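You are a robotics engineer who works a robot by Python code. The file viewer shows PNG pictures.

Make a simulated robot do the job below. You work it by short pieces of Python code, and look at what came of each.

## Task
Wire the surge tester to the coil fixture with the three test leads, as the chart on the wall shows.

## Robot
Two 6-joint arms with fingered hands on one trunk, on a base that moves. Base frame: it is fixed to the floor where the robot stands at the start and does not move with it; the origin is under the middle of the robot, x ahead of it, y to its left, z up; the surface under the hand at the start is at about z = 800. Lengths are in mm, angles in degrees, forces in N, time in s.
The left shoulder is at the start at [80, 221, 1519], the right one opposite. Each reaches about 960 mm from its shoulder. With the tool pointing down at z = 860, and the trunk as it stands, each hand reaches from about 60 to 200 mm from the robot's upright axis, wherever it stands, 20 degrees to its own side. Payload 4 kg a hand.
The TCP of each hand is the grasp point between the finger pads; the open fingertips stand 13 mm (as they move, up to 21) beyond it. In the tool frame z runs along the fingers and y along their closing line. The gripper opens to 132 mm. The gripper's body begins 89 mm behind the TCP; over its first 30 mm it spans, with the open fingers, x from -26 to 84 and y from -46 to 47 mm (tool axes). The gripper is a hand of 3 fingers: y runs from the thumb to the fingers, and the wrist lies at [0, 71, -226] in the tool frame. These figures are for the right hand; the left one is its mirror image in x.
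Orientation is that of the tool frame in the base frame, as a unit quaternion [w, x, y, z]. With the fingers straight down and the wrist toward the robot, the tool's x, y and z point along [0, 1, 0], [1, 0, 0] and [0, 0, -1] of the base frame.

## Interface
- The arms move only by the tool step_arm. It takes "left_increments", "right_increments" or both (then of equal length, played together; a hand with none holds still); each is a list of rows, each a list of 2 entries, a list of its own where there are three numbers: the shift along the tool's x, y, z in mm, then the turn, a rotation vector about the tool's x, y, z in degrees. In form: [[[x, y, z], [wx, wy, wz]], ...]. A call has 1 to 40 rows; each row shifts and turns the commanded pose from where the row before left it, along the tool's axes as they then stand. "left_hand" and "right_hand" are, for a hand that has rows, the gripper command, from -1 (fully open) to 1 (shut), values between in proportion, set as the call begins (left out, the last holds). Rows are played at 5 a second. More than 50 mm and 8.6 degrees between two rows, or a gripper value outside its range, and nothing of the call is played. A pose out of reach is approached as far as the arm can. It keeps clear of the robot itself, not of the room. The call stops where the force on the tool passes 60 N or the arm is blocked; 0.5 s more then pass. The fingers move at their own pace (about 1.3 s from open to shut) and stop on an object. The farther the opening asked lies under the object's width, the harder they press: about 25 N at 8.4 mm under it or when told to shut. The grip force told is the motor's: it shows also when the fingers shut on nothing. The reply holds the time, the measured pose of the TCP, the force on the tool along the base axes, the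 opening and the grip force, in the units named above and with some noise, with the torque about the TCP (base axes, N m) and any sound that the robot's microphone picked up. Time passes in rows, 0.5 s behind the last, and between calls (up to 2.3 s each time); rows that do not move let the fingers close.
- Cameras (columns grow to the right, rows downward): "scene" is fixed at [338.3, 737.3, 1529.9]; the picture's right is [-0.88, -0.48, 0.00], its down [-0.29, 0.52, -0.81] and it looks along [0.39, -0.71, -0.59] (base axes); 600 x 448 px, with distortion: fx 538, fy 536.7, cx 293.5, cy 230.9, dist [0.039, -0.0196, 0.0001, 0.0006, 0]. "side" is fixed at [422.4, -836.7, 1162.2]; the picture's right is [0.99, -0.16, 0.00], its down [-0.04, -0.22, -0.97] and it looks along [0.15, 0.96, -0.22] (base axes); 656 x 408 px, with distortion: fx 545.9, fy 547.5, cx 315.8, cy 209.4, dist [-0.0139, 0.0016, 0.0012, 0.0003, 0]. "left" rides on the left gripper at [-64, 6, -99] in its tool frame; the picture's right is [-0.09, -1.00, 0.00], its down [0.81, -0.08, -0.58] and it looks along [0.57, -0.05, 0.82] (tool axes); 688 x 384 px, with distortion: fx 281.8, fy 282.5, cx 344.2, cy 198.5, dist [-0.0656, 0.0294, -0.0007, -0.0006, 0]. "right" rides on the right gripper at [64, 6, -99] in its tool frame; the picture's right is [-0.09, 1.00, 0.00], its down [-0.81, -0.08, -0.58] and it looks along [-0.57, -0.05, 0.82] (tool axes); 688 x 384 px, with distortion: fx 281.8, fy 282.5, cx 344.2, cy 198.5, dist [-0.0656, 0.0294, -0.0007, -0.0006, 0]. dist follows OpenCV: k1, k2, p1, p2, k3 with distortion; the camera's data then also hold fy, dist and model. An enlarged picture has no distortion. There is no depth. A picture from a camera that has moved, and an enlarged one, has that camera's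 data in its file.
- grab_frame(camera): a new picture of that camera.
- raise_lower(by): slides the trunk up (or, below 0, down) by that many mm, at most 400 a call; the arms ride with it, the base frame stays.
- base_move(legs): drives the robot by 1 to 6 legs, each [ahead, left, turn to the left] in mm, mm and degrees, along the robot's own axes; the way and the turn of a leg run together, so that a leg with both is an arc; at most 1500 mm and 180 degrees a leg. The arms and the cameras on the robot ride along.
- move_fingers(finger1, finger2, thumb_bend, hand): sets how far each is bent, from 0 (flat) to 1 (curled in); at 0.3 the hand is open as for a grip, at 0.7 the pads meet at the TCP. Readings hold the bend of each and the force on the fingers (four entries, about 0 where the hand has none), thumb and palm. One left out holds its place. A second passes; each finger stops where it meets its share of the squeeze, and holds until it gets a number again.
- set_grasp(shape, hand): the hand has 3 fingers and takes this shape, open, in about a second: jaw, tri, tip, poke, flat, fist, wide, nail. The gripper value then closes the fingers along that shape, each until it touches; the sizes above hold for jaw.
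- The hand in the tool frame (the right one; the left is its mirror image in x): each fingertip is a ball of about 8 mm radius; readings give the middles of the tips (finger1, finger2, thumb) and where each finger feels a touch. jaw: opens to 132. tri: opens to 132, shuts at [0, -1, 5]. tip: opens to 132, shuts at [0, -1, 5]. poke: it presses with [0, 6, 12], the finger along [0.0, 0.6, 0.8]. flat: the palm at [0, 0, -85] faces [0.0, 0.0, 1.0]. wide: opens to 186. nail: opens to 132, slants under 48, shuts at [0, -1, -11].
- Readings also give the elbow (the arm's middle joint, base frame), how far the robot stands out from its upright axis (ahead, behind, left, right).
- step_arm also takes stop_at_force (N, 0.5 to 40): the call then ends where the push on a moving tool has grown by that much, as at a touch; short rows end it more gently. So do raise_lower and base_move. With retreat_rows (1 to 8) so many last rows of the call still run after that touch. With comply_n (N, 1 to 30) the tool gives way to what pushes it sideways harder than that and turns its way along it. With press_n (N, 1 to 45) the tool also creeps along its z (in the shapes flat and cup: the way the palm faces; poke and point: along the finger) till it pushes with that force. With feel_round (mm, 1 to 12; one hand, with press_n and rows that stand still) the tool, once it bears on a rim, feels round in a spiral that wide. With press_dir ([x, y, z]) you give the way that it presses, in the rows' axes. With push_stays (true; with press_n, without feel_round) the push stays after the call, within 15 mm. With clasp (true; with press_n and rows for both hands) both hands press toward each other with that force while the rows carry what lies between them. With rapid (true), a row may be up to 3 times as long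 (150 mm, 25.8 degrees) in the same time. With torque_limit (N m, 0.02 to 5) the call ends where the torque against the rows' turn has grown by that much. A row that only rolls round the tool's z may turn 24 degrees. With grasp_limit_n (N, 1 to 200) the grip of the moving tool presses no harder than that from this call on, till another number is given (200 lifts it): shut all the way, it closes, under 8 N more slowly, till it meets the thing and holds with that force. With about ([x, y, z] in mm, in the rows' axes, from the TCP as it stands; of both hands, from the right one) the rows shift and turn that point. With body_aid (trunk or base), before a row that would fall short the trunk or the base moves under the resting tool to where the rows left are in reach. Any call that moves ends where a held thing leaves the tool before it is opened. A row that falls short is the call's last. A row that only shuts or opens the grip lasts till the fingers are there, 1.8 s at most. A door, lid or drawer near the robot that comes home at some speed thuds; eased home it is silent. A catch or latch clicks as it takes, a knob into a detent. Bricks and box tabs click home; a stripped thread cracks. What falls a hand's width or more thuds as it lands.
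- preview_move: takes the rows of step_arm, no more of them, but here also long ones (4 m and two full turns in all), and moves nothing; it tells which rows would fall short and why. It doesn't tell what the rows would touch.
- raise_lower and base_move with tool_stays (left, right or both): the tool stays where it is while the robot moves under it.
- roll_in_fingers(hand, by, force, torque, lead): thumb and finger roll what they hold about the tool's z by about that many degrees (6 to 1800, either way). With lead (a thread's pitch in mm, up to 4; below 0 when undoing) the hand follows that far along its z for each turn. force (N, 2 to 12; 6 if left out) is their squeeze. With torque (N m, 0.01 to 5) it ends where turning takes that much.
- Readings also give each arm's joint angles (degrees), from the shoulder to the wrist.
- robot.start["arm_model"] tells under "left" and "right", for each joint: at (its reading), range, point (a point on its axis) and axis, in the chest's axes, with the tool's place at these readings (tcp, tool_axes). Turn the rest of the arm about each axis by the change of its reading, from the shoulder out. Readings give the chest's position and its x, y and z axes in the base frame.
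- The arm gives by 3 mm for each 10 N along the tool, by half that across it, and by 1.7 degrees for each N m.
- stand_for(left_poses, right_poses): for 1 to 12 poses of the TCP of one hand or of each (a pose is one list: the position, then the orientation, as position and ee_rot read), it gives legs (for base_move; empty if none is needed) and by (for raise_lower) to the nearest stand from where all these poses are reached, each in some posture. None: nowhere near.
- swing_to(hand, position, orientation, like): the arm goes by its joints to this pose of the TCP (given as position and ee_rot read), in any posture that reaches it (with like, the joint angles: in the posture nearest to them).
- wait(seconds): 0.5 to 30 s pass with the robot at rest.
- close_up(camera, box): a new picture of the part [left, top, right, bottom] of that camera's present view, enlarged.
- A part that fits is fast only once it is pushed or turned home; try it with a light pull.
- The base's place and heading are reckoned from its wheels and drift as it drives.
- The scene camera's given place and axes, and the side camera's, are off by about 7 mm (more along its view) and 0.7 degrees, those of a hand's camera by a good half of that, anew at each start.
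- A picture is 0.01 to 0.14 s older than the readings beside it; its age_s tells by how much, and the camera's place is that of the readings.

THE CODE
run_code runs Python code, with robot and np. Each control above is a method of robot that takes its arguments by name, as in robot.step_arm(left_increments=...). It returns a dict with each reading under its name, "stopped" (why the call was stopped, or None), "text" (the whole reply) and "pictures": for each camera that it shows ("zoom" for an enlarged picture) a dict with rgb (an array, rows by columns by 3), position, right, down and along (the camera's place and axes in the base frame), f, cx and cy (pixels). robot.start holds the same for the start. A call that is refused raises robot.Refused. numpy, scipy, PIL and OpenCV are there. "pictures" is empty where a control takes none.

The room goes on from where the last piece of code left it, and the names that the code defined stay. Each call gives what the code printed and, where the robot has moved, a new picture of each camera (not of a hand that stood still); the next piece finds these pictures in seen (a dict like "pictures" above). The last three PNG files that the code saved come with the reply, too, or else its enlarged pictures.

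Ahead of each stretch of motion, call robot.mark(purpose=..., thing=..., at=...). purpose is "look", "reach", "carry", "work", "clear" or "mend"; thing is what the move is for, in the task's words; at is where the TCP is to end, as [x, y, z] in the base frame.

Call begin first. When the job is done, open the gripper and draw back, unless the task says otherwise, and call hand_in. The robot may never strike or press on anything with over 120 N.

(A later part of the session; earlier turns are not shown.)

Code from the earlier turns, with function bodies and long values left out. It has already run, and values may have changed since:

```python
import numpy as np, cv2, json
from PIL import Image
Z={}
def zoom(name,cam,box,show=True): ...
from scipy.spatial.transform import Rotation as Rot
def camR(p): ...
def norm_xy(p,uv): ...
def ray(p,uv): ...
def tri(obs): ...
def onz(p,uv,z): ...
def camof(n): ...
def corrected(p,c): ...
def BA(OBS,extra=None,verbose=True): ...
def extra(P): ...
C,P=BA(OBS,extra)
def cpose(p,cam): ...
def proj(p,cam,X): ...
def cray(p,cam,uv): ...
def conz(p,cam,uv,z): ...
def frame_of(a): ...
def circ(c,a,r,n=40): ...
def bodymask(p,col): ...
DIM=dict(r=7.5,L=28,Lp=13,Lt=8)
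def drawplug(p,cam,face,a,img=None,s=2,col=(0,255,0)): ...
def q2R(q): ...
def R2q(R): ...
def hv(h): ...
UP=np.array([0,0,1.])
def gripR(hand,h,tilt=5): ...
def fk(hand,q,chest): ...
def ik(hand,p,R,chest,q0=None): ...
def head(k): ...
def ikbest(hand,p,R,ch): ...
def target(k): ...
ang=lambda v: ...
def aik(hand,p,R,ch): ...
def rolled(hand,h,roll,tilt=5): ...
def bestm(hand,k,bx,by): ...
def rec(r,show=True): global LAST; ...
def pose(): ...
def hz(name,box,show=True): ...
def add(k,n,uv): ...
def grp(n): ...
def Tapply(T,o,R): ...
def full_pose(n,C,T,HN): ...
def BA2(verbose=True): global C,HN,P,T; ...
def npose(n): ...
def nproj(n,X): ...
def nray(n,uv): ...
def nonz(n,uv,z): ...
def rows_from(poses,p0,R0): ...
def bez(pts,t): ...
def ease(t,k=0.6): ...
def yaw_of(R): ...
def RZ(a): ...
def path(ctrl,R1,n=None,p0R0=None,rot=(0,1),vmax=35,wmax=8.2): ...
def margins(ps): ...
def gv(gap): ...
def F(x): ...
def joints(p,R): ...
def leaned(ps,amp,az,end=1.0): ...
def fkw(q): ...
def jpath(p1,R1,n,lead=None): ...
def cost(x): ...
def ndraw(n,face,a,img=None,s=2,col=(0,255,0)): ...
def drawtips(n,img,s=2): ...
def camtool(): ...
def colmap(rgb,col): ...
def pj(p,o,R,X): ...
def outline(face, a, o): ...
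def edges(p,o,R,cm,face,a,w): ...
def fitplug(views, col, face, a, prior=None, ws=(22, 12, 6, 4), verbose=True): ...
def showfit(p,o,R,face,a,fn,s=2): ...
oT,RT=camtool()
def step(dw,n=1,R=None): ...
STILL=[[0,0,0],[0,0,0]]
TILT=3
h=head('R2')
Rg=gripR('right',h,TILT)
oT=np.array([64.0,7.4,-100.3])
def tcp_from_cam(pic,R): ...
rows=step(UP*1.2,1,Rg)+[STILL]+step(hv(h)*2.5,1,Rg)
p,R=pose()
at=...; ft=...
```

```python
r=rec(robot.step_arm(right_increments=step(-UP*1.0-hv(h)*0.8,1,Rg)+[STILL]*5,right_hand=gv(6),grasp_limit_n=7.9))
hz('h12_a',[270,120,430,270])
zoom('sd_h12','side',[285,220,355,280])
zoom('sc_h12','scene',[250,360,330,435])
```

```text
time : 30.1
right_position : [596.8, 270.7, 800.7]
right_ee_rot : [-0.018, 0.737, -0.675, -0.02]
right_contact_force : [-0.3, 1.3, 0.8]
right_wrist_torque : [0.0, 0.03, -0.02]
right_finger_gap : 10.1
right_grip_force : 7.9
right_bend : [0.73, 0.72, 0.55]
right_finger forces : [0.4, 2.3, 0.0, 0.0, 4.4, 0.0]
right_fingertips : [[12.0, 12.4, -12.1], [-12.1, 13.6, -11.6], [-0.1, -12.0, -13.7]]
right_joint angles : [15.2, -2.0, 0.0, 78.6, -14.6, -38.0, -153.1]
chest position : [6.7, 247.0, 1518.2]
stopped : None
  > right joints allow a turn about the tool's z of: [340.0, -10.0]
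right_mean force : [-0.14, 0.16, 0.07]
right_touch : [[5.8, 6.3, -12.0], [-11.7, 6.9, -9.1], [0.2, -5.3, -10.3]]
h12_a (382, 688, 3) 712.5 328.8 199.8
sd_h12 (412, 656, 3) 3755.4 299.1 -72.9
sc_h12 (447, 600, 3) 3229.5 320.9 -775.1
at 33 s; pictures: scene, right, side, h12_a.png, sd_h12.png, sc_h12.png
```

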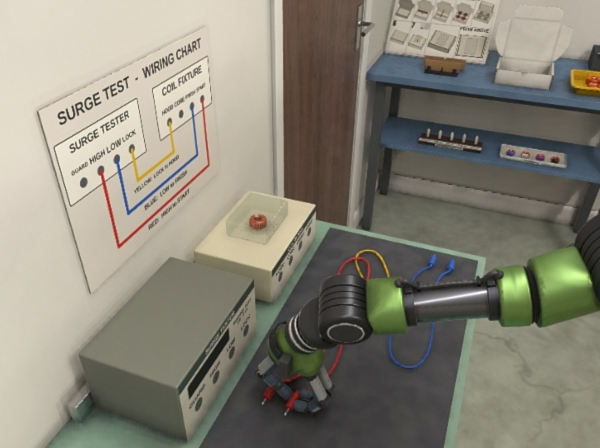

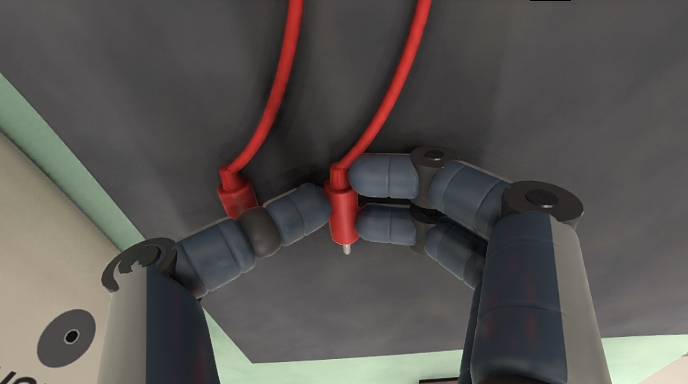

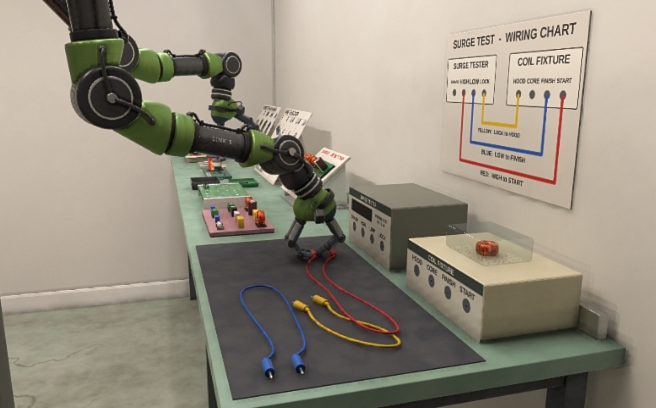

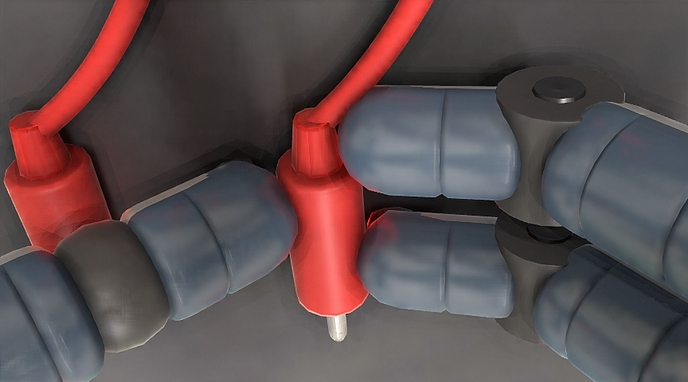

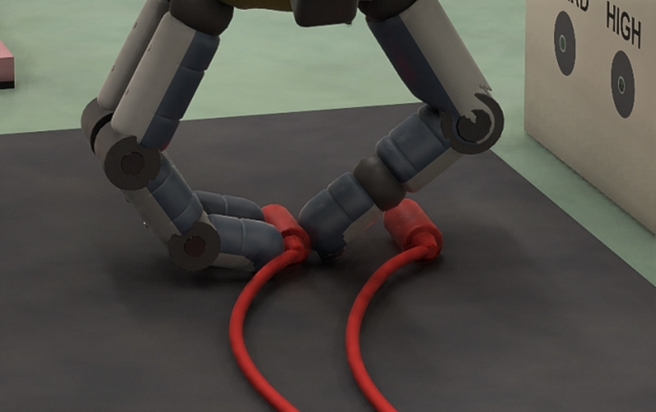

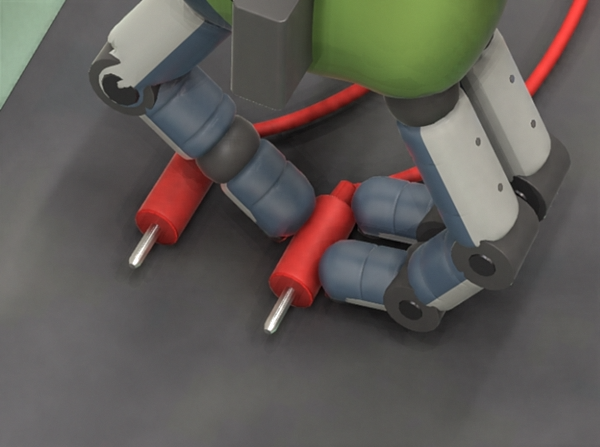

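```python
robot.mark(purpose='carry',thing='red test lead, first plug',at=[596.8,272,830])
r=rec(robot.step_arm(right_increments=step(UP*4,1,Rg)+step(UP*24,3,Rg)))
hz('h13_a',[270,120,430,270])
zoom('sd_h13','side',[285,205,355,265])
zoom('sc_h13','scene',[250,350,330,425])
```

```text
time : 35.0
right_position : [595.8, 272.1, 829.3]
right_ee_rot : [-0.019, 0.737, -0.675, -0.019]
right_contact_force : [-0.3, 0.1, -0.2]
right_wrist_torque : [-0.02, 0.01, 0.03]
right_finger_gap : 9.4
right_grip_force : 7.5
right_bend : [0.73, 0.73, 0.55]
right_finger forces : [0.7, 2.6, 0.0, 0.0, 5.0, 0.1]
right_fingertips : [[12.0, 12.4, -12.1], [-12.1, 13.6, -11.6], [-0.1, -12.0, -13.7]]
right_joint angles : [15.0, -3.4, 0.0, 85.1, -13.3, -42.9, -154.7]
chest position : [6.7, 247.0, 1518.2]
stopped : None
  > right joints allow a turn about the tool's z of: [340.0, -10.0]
right_touch : [[5.7, 7.2, -9.6], [-10.9, 7.0, -8.7], [0.3, -5.4, -11.0]]
h13_a (382, 688, 3) 712.5 328.8 199.8
sd_h13 (412, 656, 3) 3755.4 299.1 30.2
sc_h13 (447, 600, 3) 3226.0 320.9 -714.5
at 37 s; pictures: scene, right, side, h13_a.png, sd_h13.png, sc_h13.png
```

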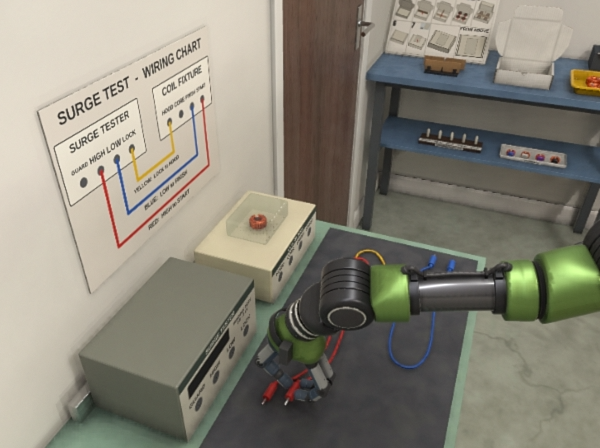

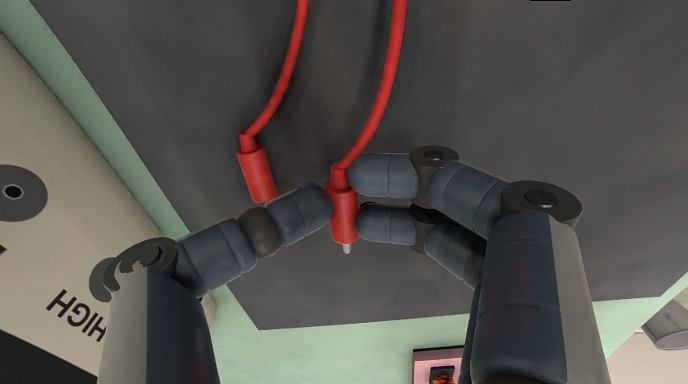

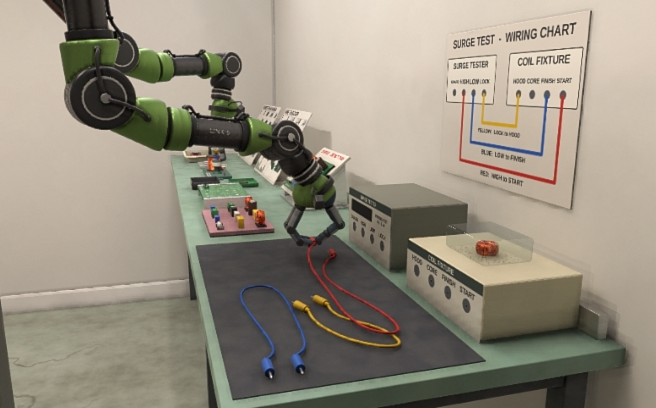

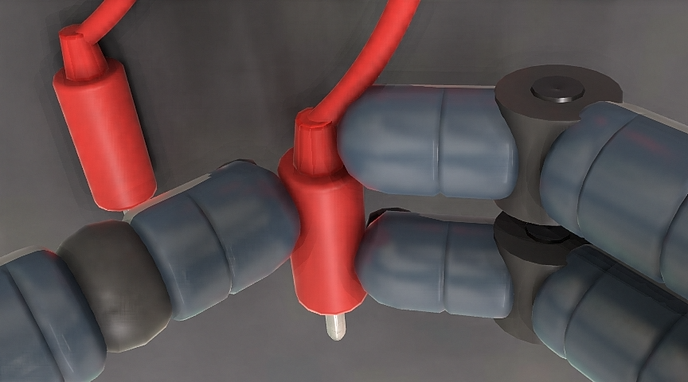

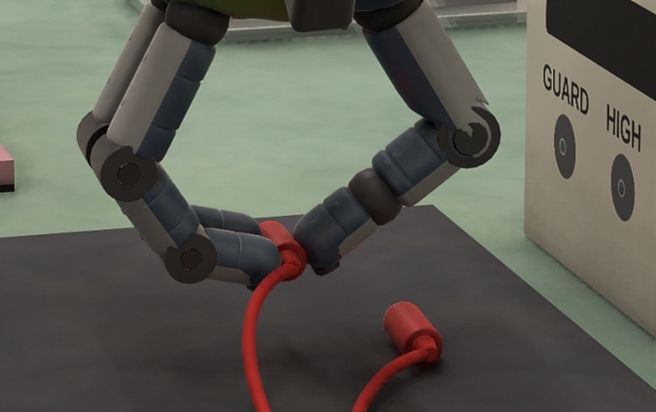

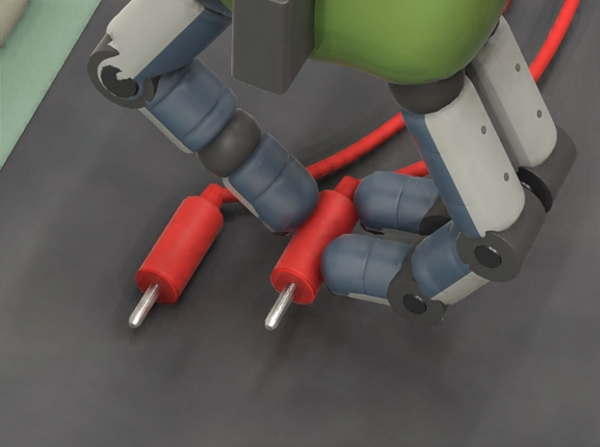

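```python
p,R=pose()
ft,at=fitplug([(Z['h13_a'],oT,RT,(336,338))],'R',[-20,.7,-7],np.array([-.999,0,.052]),prior=lambda f,b:[(R@b)[2]/0.005,(f[2]+7)/0.3],ws=(6,4,3))
showfit(Z['h13_a'],oT,RT,ft,at,'a.png')
d=P['CORE']-P['START'];HF=np.degrees(np.arctan2(d[1],d[0]))-90
d=P['GUARD']-P['LOCK'];HT=np.degrees(np.arctan2(d[1],d[0]))-90;print(HF,HT)
HP=(HF+HT)/2;N=hv(HP);LAT=hv(HP+90)
def Rfor(at,R_like):
    a=R_like@at;v=np.cross(a,N);return Rot.from_rotvec(v/max(np.linalg.norm(v),1e-9)*np.arcsin(np.linalg.norm(v))).as_matrix()@R_like
Ri=Rfor(at,gripR('right',HP,TILT))
tipT=ft+at*DIM['Lp']
S=P['START'].copy();S[2]=842.5
e=S-N*14-Ri@tipT;print(F(e))
rows,ps=path([[598,262,925],[690,60,915],e-N*45+UP*25,e],Ri,p0R0=(np.array([596.3,272,829]),Rg),rot=(0.05,0.8),vmax=32)
print(len(rows),margins(ps));print([F(p)+[round(yaw_of(R))] for p,R in ps[::2]])
t=robot.preview_move(right_increments=rows)['text'];print(t)
```

```text
fit [-20.18, 0.36, -7.06] [-0.999, 0.002, 0.054] n [44] med 0.47
8.402618561581491 8.26137784244419
[727.7, -114.9, 834.4]
25 [16, 18, 22, 26, 29, 32, 35, 38, 40, 42, 44, 46, 46, 43, 41, 37, 34, 31, 27, 24, 21, 18, 16, 14, 12]
[[596.6, 270.8, 836.0, 95], [599.3, 263.5, 853.4, 89], [606.2, 245.4, 871.5, 81], [617.8, 213.5, 886.2, 71], [632.9, 168.0, 894.9, 61], [649.6, 112.3, 896.4, 50], [665.7, 52.5, 891.4, 39], [679.8, -4.3, 881.5, 28], [691.7, -51.8, 869.2, 19], [702.1, -86.0, 857.0, 11], [711.7, -105.9, 846.6, 8], [720.6, -114.0, 839.0, 8], [727.7, -114.9, 834.4, 8]]
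every row is in reach
right fingertips at the last pose, as now bent (base frame): [[714.0, -105.0, 845.0], [737.0, -101.0, 845.0], [729.0, -127.0, 846.0]]
at 41 s; pictures: scene, side, a.png
```

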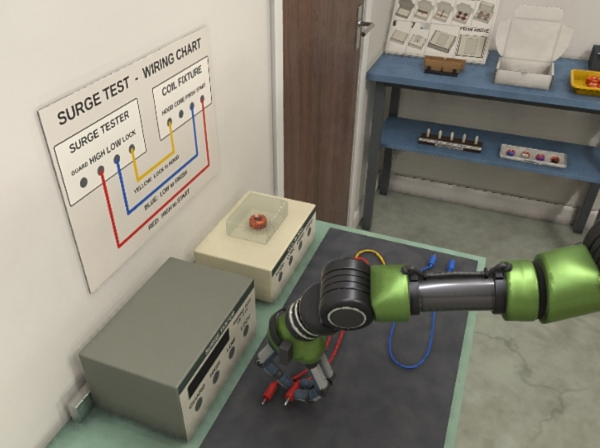

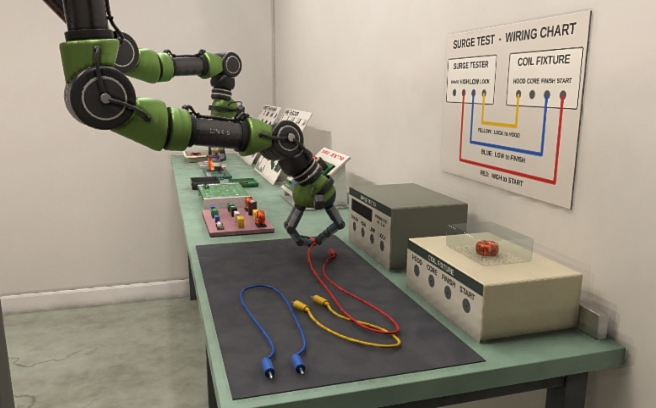

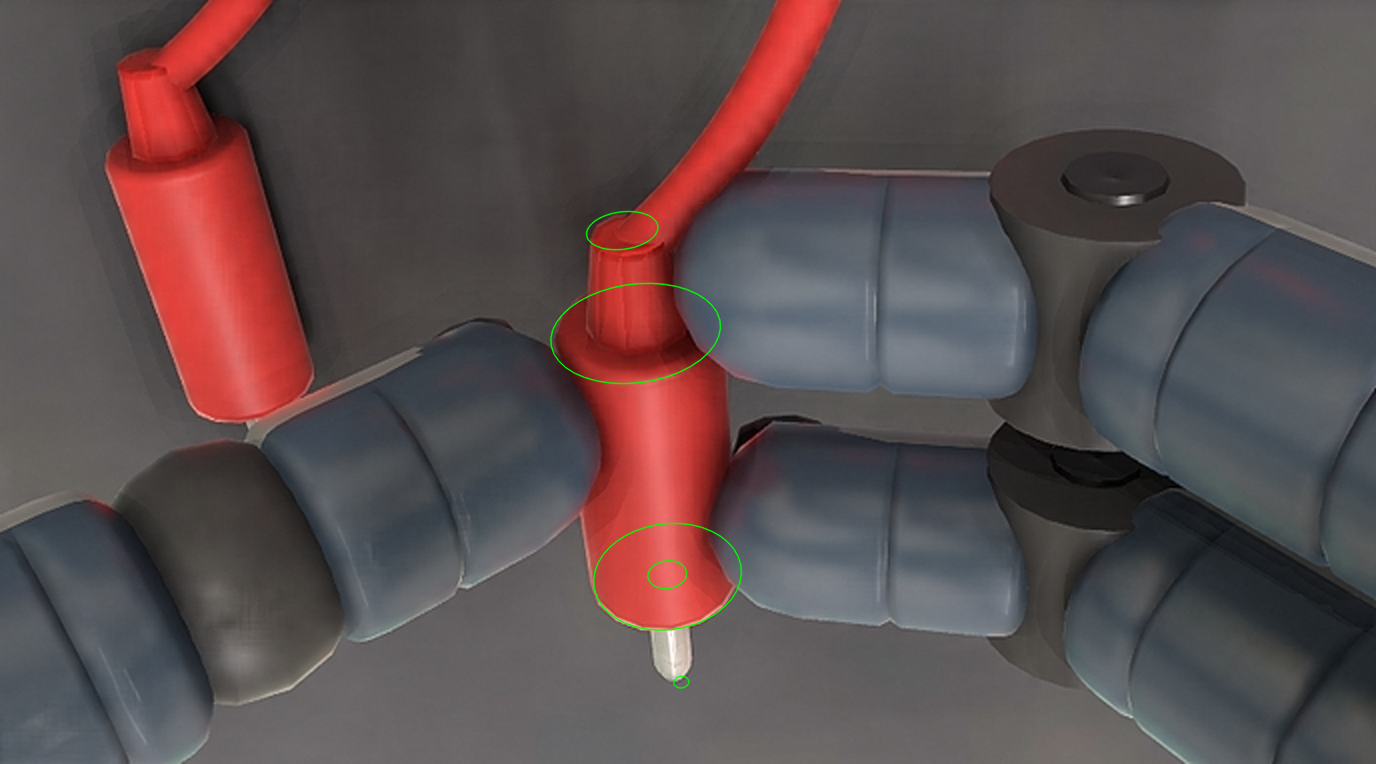

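```python
robot.mark(purpose='carry',thing='red test lead, first plug to START',at=F(e))
r=rec(robot.step_arm(right_increments=rows))
hz('h14_a',[270,140,430,310])
zoom('sd_h14','side',[415,265,495,330])
zoom('sc_h14','scene',[280,195,360,270])
```

```text
time : 48.4
right_position : [727.4, -116.3, 834.9]
right_ee_rot : [0.028, -0.07, 0.997, 0.005]
right_contact_force : [0.3, 0.4, 0.4]
right_wrist_torque : [0.03, 0.02, -0.02]
right_finger_gap : 8.4
right_grip_force : 5.0
right_bend : [0.73, 0.72, 0.55]
right_finger forces : [0.2, 1.6, 0.0, 0.1, 2.9, 0.0]
right_fingertips : [[11.6, 11.8, -10.8], [-11.7, 11.9, -11.3], [-0.1, -12.0, -13.7]]
right_joint angles : [56.2, 29.8, 0.0, 40.7, -41.9, -55.7, -95.4]
chest position : [7.4, 246.0, 1518.1]
stopped : None
  > right joints allow a turn about the tool's z of: [20.0, -50.0]
right_touch : [None, [-11.2, 5.2, -8.6], [0.3, -5.0, -9.9]]
h14_a (382, 688, 3) 626.8 330.6 130.7
sd_h14 (412, 656, 3) 3461.7 -555.4 -351.6
sc_h14 (447, 600, 3) 3197.7 142.6 213.7
at 48 s; pictures: scene, right, side, h14_a.png, sd_h14.png, sc_h14.png
```

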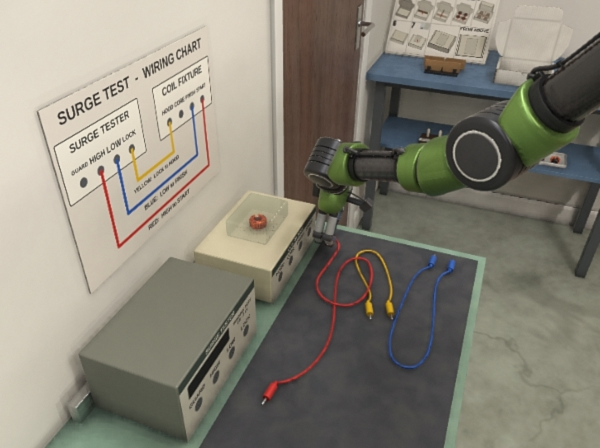

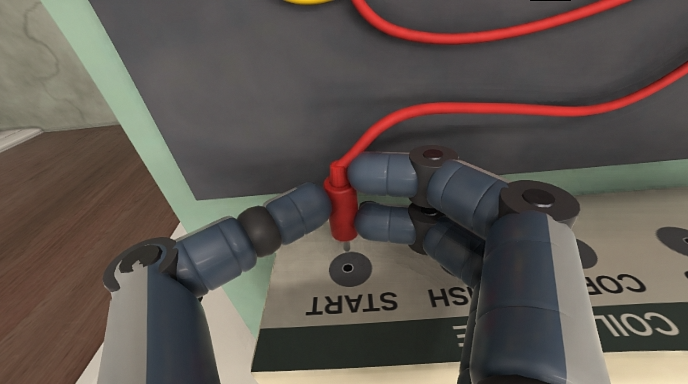

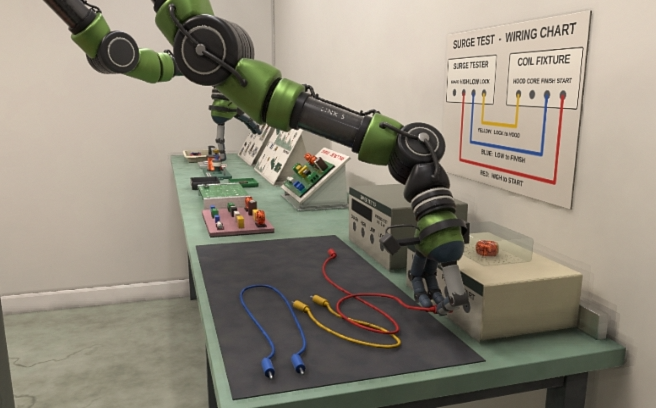

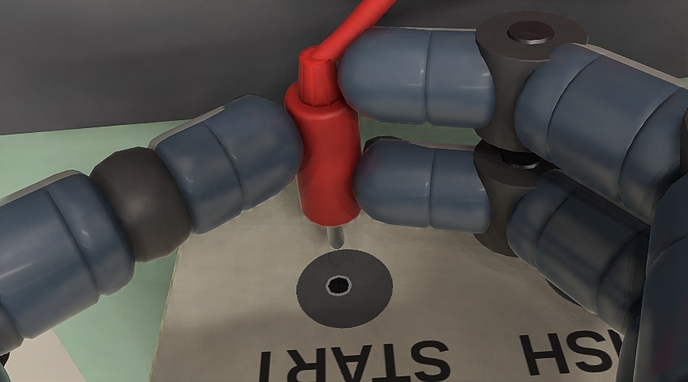

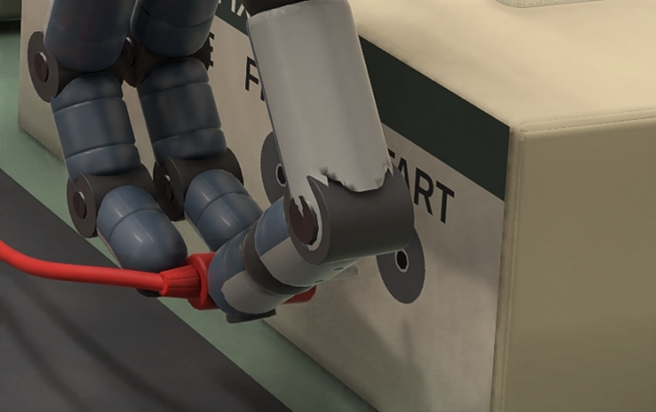

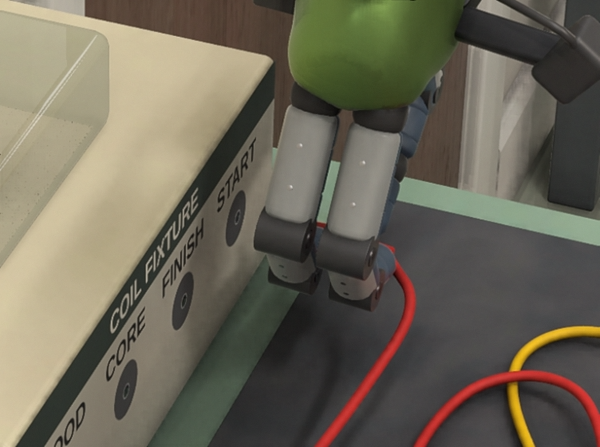

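```python
def crop(n,box,s,fn,gain=1.0):
    im=Z[n]['rgb'];x0,y0,x1,y1=box
    c=cv2.resize(im[y0:y1,x0:x1],None,fx=s,fy=s,interpolation=cv2.INTER_CUBIC).astype(float)*gain
    c=np.clip(c,0,255).astype(np.uint8)
    for x in range((x0//20+1)*20,x1,20):
        X=int((x-x0+.5)*s);cv2.line(c,(X,0),(X,8),(0,255,0),1);cv2.putText(c,str(x),(X-12,20),0,.38,(0,255,0),1)
    for y in range((y0//20+1)*20,y1,20):
        Y=int((y-y0+.5)*s);cv2.line(c,(0,Y),(8,Y),(0,255,0),1);cv2.putText(c,str(y),(10,Y+4),0,.38,(0,255,0),1)
    Image.fromarray(c).save(fn)
hz('h14_b',[300,155,400,295],False)
crop('h14_b',[250,0,450,382],3,'a.png',1.4)
crop('sd_h14',[140,220,440,340],4,'b.png',1.5)
```

```text
h14_b (382, 688, 3) 764.8 327.7 118.0
at 48 s; pictures: a.png, b.png
```

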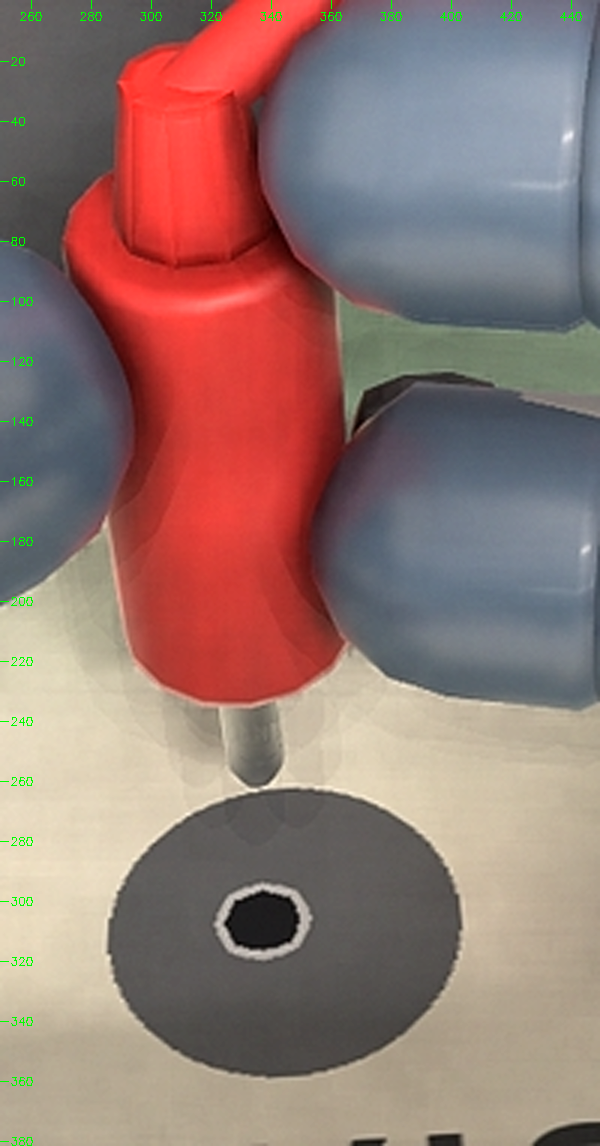

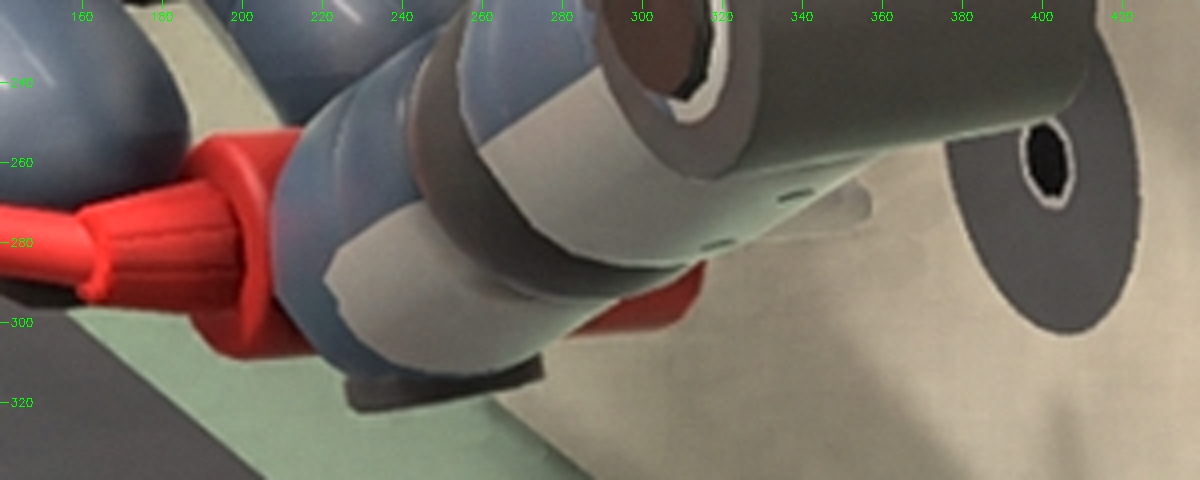

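```python
def hcam(n):
    p,R=Z[n]['tcp'];p=(p+tcp_from_cam(Z[n],R))/2
    return p+R@oT,R@RT
def cam_any(n): return hcam(n) if n[0]=='h' else npose(n)
def tri2(obs):
    A=np.zeros((3,3));b=np.zeros(3);rs=[]
    for n,uv in obs:
        o,R=cam_any(n);m=norm_xy(Z[n],uv);d=R@np.r_[m,1];d/=np.linalg.norm(d);rs.append((o,d))
        M=(np.eye(3)-np.outer(d,d));A+=M;b+=M@o
    X=np.linalg.solve(A,b);return X,np.round([np.linalg.norm(np.cross(X-o,d)) for o,d in rs],2)
B=np.array([N,LAT,UP])
tail,e1=tri2([('h14_b',(308.5,26)),('sd_h14',(163,283))])
tip,e2=tri2([('h14_b',(335.5,259)),('sd_h14',(357,271))])
hole,e3=tri2([('h14_b',(337.5,306.5)),('sd_h14',(401.5,260))])
print(tail,tip,hole,e1,e2,e3,P['START'])
d=tip-tail;print('len',np.linalg.norm(d),'dir',np.round(B@d/np.linalg.norm(d),3).tolist(),'hole-tip',np.round(B@(hole-tip),2).tolist())
p,R=Z['h14_b']['tcp'];p=(p+tcp_from_cam(Z['h14_b'],R))/2
print(p,np.round(R.T@(tip-p),2).tolist(),np.round(R.T@d/np.linalg.norm(d),3).tolist())
```

```text
[ 713.5 -118.   842.7] [ 762.8 -111.6  840.5] [ 774.  -110.7  842.3] [0.3 0.3] [0. 0.] [0. 0.] [ 775.2 -107.6  841.5]
len 49.79113458636925 dir [0.999, -0.017, -0.044] hole-tip [11.12, -0.7, 1.79]
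[ 728.2 -116.1  835.4] [-35.13, -0.4, -3.19] [-0.995, -0.012, 0.1]
at 48 s; pictures: none, as the robot has not moved
```

```python
def align_rows(p,R,tip,dirw,hole,gap,n=2):
    a=dirw/np.linalg.norm(dirw);v=np.cross(a,N);ps=[]
    tT=R.T@(tip-p)
    for i in range(1,n+1):
        s=i/n;Rn=Rot.from_rotvec(v*s).as_matrix()@R
        off=hole-N*gap-tip;ax=N*(off@N)
        ps.append((tip+ax*s+(off-ax)*min(1,s*1.5)-Rn@tT,Rn))
    return ps
ps=align_rows(p,R,tip,d,hole,4,2)
pe,Ri=ps[-1]
ps+=[(pe+N*k,Ri) for k in (1.5,3,4,5,6,7,8)]
robot.mark(purpose='work',thing='red test lead, first plug into START',at=F(ps[-1][0]))
r=rec(robot.step_arm(right_increments=rows_from(ps,p,R),stop_at_force=2))
hz('h15_b',[300,155,400,295],False)
zoom('sd_h15','side',[415,265,495,330],False)
crop('h15_b',[230,0,470,382],3,'a.png',1.4)
crop('sd_h15',[140,200,440,340],4,'b.png',1.5);print(F(ps[-1][0]))
```

```text
time : 50.7
right_position : [743.8, -114.9, 833.9]
right_ee_rot : [0.051, -0.079, 0.996, 0.006]
right_contact_force : [0.4, -0.1, 0.8]
right_wrist_torque : [-0.02, 0.01, 0.01]
right_finger_gap : 8.2
right_grip_force : 4.9
right_bend : [0.73, 0.73, 0.55]
right_finger forces : [0.4, 1.3, 0.0, 0.0, 2.7, 0.0]
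right_fingertips : [[11.6, 11.8, -10.8], [-11.7, 11.9, -11.3], [-0.1, -12.0, -13.7]]
right_joint angles : [56.1, 30.9, 0.0, 38.4, -42.2, -52.3, -93.8]
chest position : [7.2, 246.0, 1518.1]
stopped : None
  > right joints allow a turn about the tool's z of: [20.0, -50.0]
right_touch : [[6.7, 5.8, -5.7], [-10.2, 4.9, -7.9], [0.1, -4.6, -8.6]]
h15_b (382, 688, 3) 764.8 327.7 118.0
sd_h15 (412, 656, 3) 3461.7 -555.4 -351.6
[743.6, -115.1, 835.6]
at 51 s; pictures: scene, right, side, a.png, b.png
```

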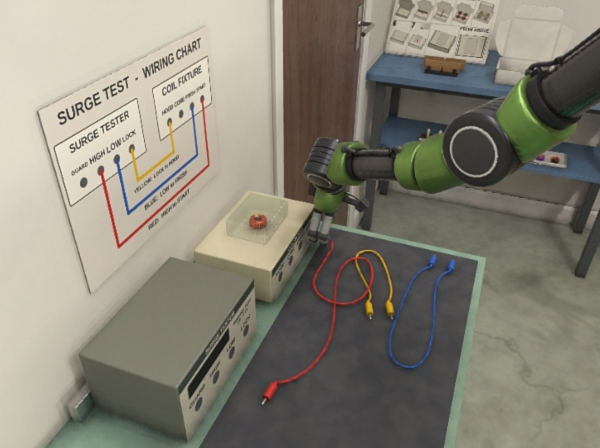

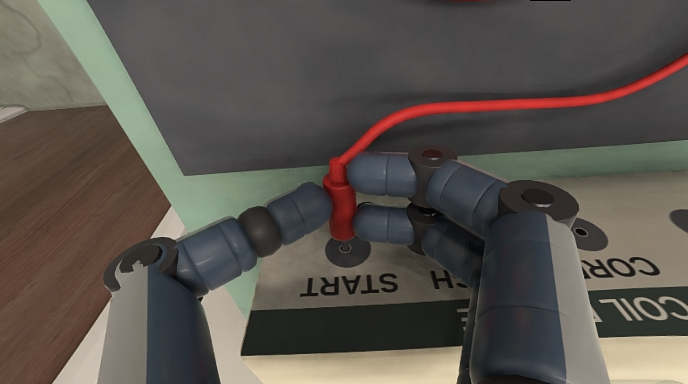

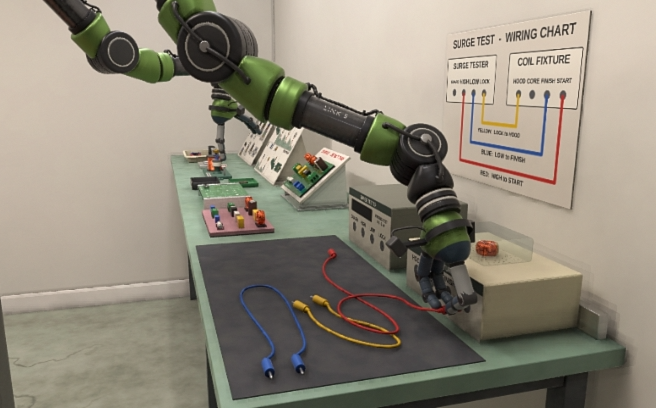

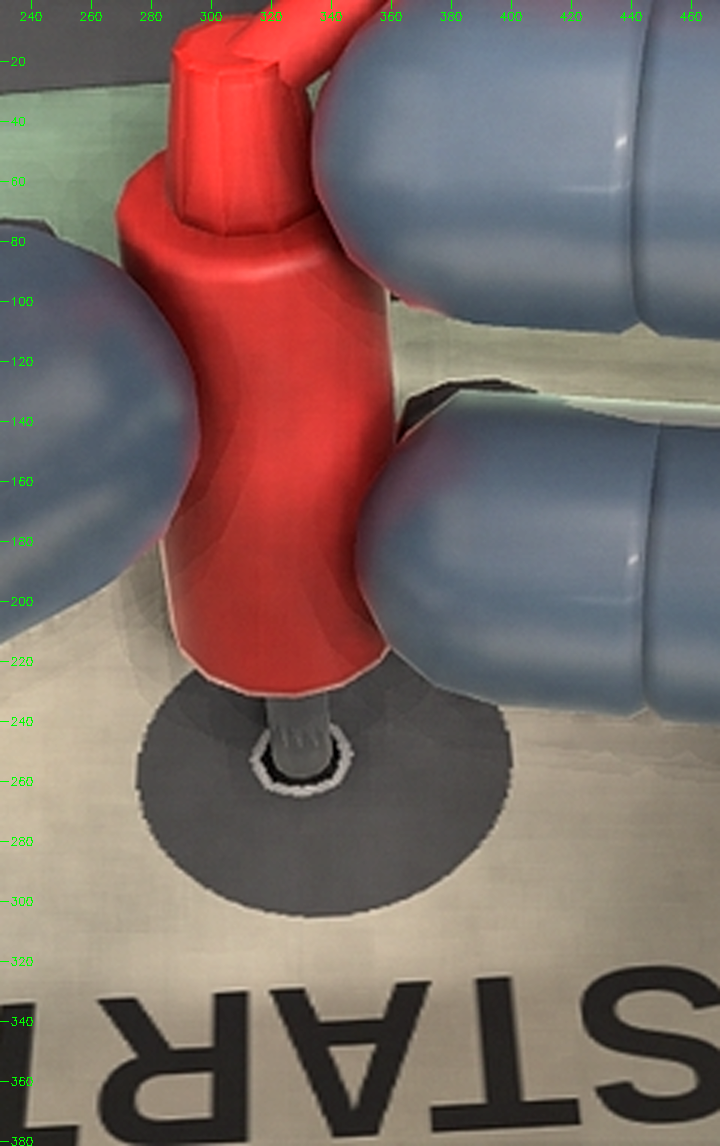

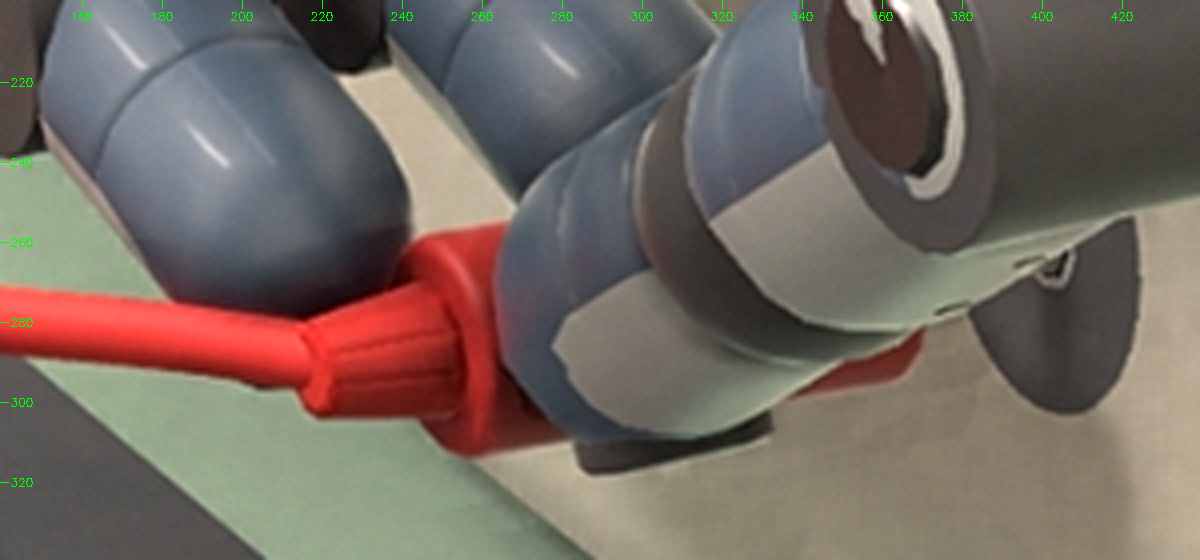

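```python
rows=step(UP*1.5+N*1.0,1,Ri)+step(N*11,9,Ri)
robot.mark(purpose='work',thing='red test lead, first plug into START',at=F(pose()[0]+N*11))
r=rec(robot.step_arm(right_increments=rows,stop_at_force=4))
hz('h16_b',[300,155,400,295],False)
zoom('sd_h16','side',[415,265,495,330],False)
crop('h16_b',[230,0,470,382],3,'a.png',1.4)
crop('sd_h16',[160,200,460,340],4,'b.png',1.5)
```

```text
time : 52.5
right_position : [746.3, -113.3, 833.6]
right_ee_rot : [0.051, -0.079, 0.996, 0.006]
right_contact_force : [1.4, -0.2, -0.5]
right_wrist_torque : [0.0, 0.0, 0.0]
right_finger_gap : 7.0
right_grip_force : 4.2
right_bend : [0.73, 0.73, 0.56]
right_finger forces : [2.1, 1.5, 0.0, 0.0, 3.8, 0.1]
right_fingertips : [[11.9, 11.0, -11.2], [-12.1, 10.4, -10.8], [-0.1, -11.1, -12.6]]
right_joint angles : [55.9, 31.8, 0.0, 37.1, -42.5, -52.0, -93.2]
chest position : [7.8, 246.1, 1518.1]
stopped : stopped in row 6 (right hand): the force on the tool changed by as much as was asked; the commanded pose now lies on the row's line, as far along as the tool got
  > right joints allow a turn about the tool's z of: [20.0, -50.0]
  > stopped in row 6 (right hand): the force on the tool changed by as much as was asked; the commanded pose now lies on the row's line, as far along as the tool got
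right_touch : [[6.6, 6.2, -4.0], [-9.4, 4.9, -6.1], [0.0, -5.3, -8.6]]
h16_b (382, 688, 3) 764.8 327.7 118.0
sd_h16 (412, 656, 3) 3461.7 -555.4 -351.6
at 52 s; pictures: scene, right, side, a.png, b.png
```

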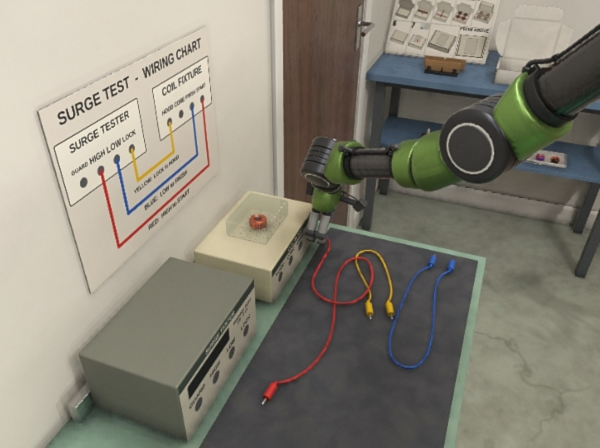

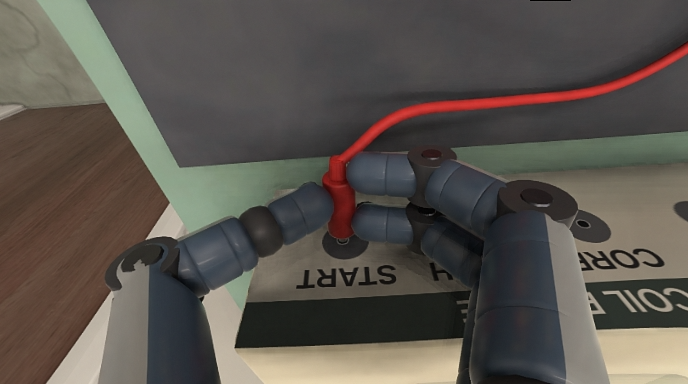

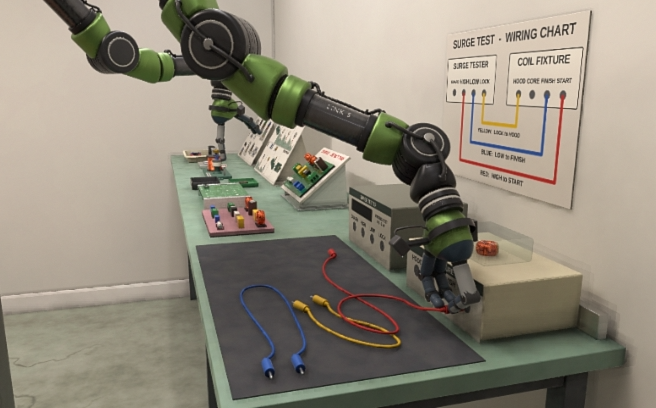

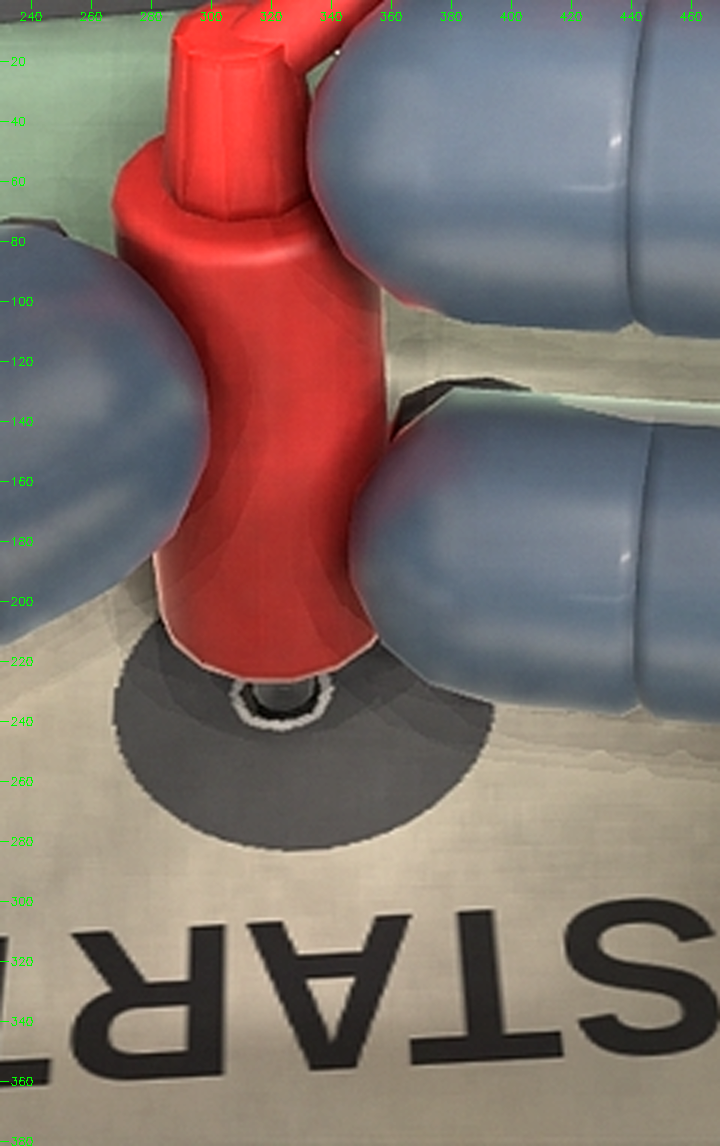

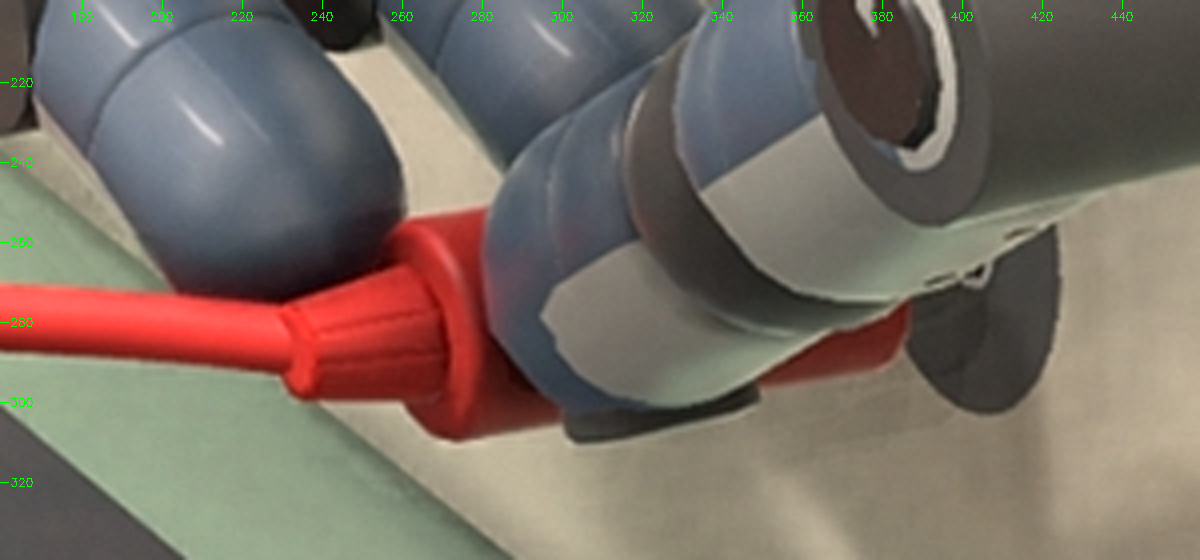

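```python
tail,e1=tri2([('h16_b',(306.5,11)),('sd_h16',(234,287))])
hole,e3=tri2([('h16_b',(323.5,230.5)),('sd_h14',(401.5,260))])
p,R=Z['h16_b']['tcp'];pc=tcp_from_cam(Z['h16_b'],R);print(p,pc);p=(p+pc)/2
d=hole-tail;print(tail,hole,e1,e3,np.linalg.norm(d),np.round(B@d/np.linalg.norm(d),3).tolist())
a=d/np.linalg.norm(d)
for nm,s in [('tail',0),('rear',9),('face',35.3)]: print(nm,R.T@(tail+a*s-p))
print('hole',R.T@(hole-p))
```

```text
[ 746.3 -113.3  833.6] [ 748.  -113.   834.7]
[ 731.  -115.7  839.6] [ 773.5 -110.7  841.9] [0.7 0.7] [0.6 0.6] 42.885129936417236 [0.998, -0.028, 0.053]
tail [15.7  0.  -7.1]
rear [ 6.7 -0.4 -6.7]
face [-19.5  -1.4  -5.4]
hole [-27.1  -1.8  -5. ]
at 52 s; pictures: none, as the robot has not moved
```

```python
Rn=gripR('right',HP,3)
face=tail+a*35.3;mid=face-a*20.5
pn=mid-Rn@np.array([0,0.2,-12.3])
print(F(p),F(pn))
rows=[STILL]+path([pn],Rn,n=2,p0R0=(p,R))[0]
robot.mark(purpose='work',thing='red test lead, first plug into START',at=F(pn))
r=rec(robot.step_arm(right_increments=rows,right_hand=gv(17),grasp_limit_n=20),False)
zoom('sd_h17','side',[415,265,495,330],False)
crop('sd_h17',[160,200,460,360],4,'b.png',1.5)
hz('h17_b',[300,155,400,295],False)
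crop('h17_b',[230,0,470,382],3,'a.png',1.4);print(r['right_position'],r['right_finger_gap'])
```

```text
[747.2, -113.1, 834.1] [746.4, -114.1, 828.1]
sd_h17 (412, 656, 3) 3461.7 -555.4 -351.6
h17_b (382, 688, 3) 764.8 327.7 118.0
[746.4, -114.6, 828.8] 17.0
at 55 s; pictures: scene, right, side, b.png, a.png
```

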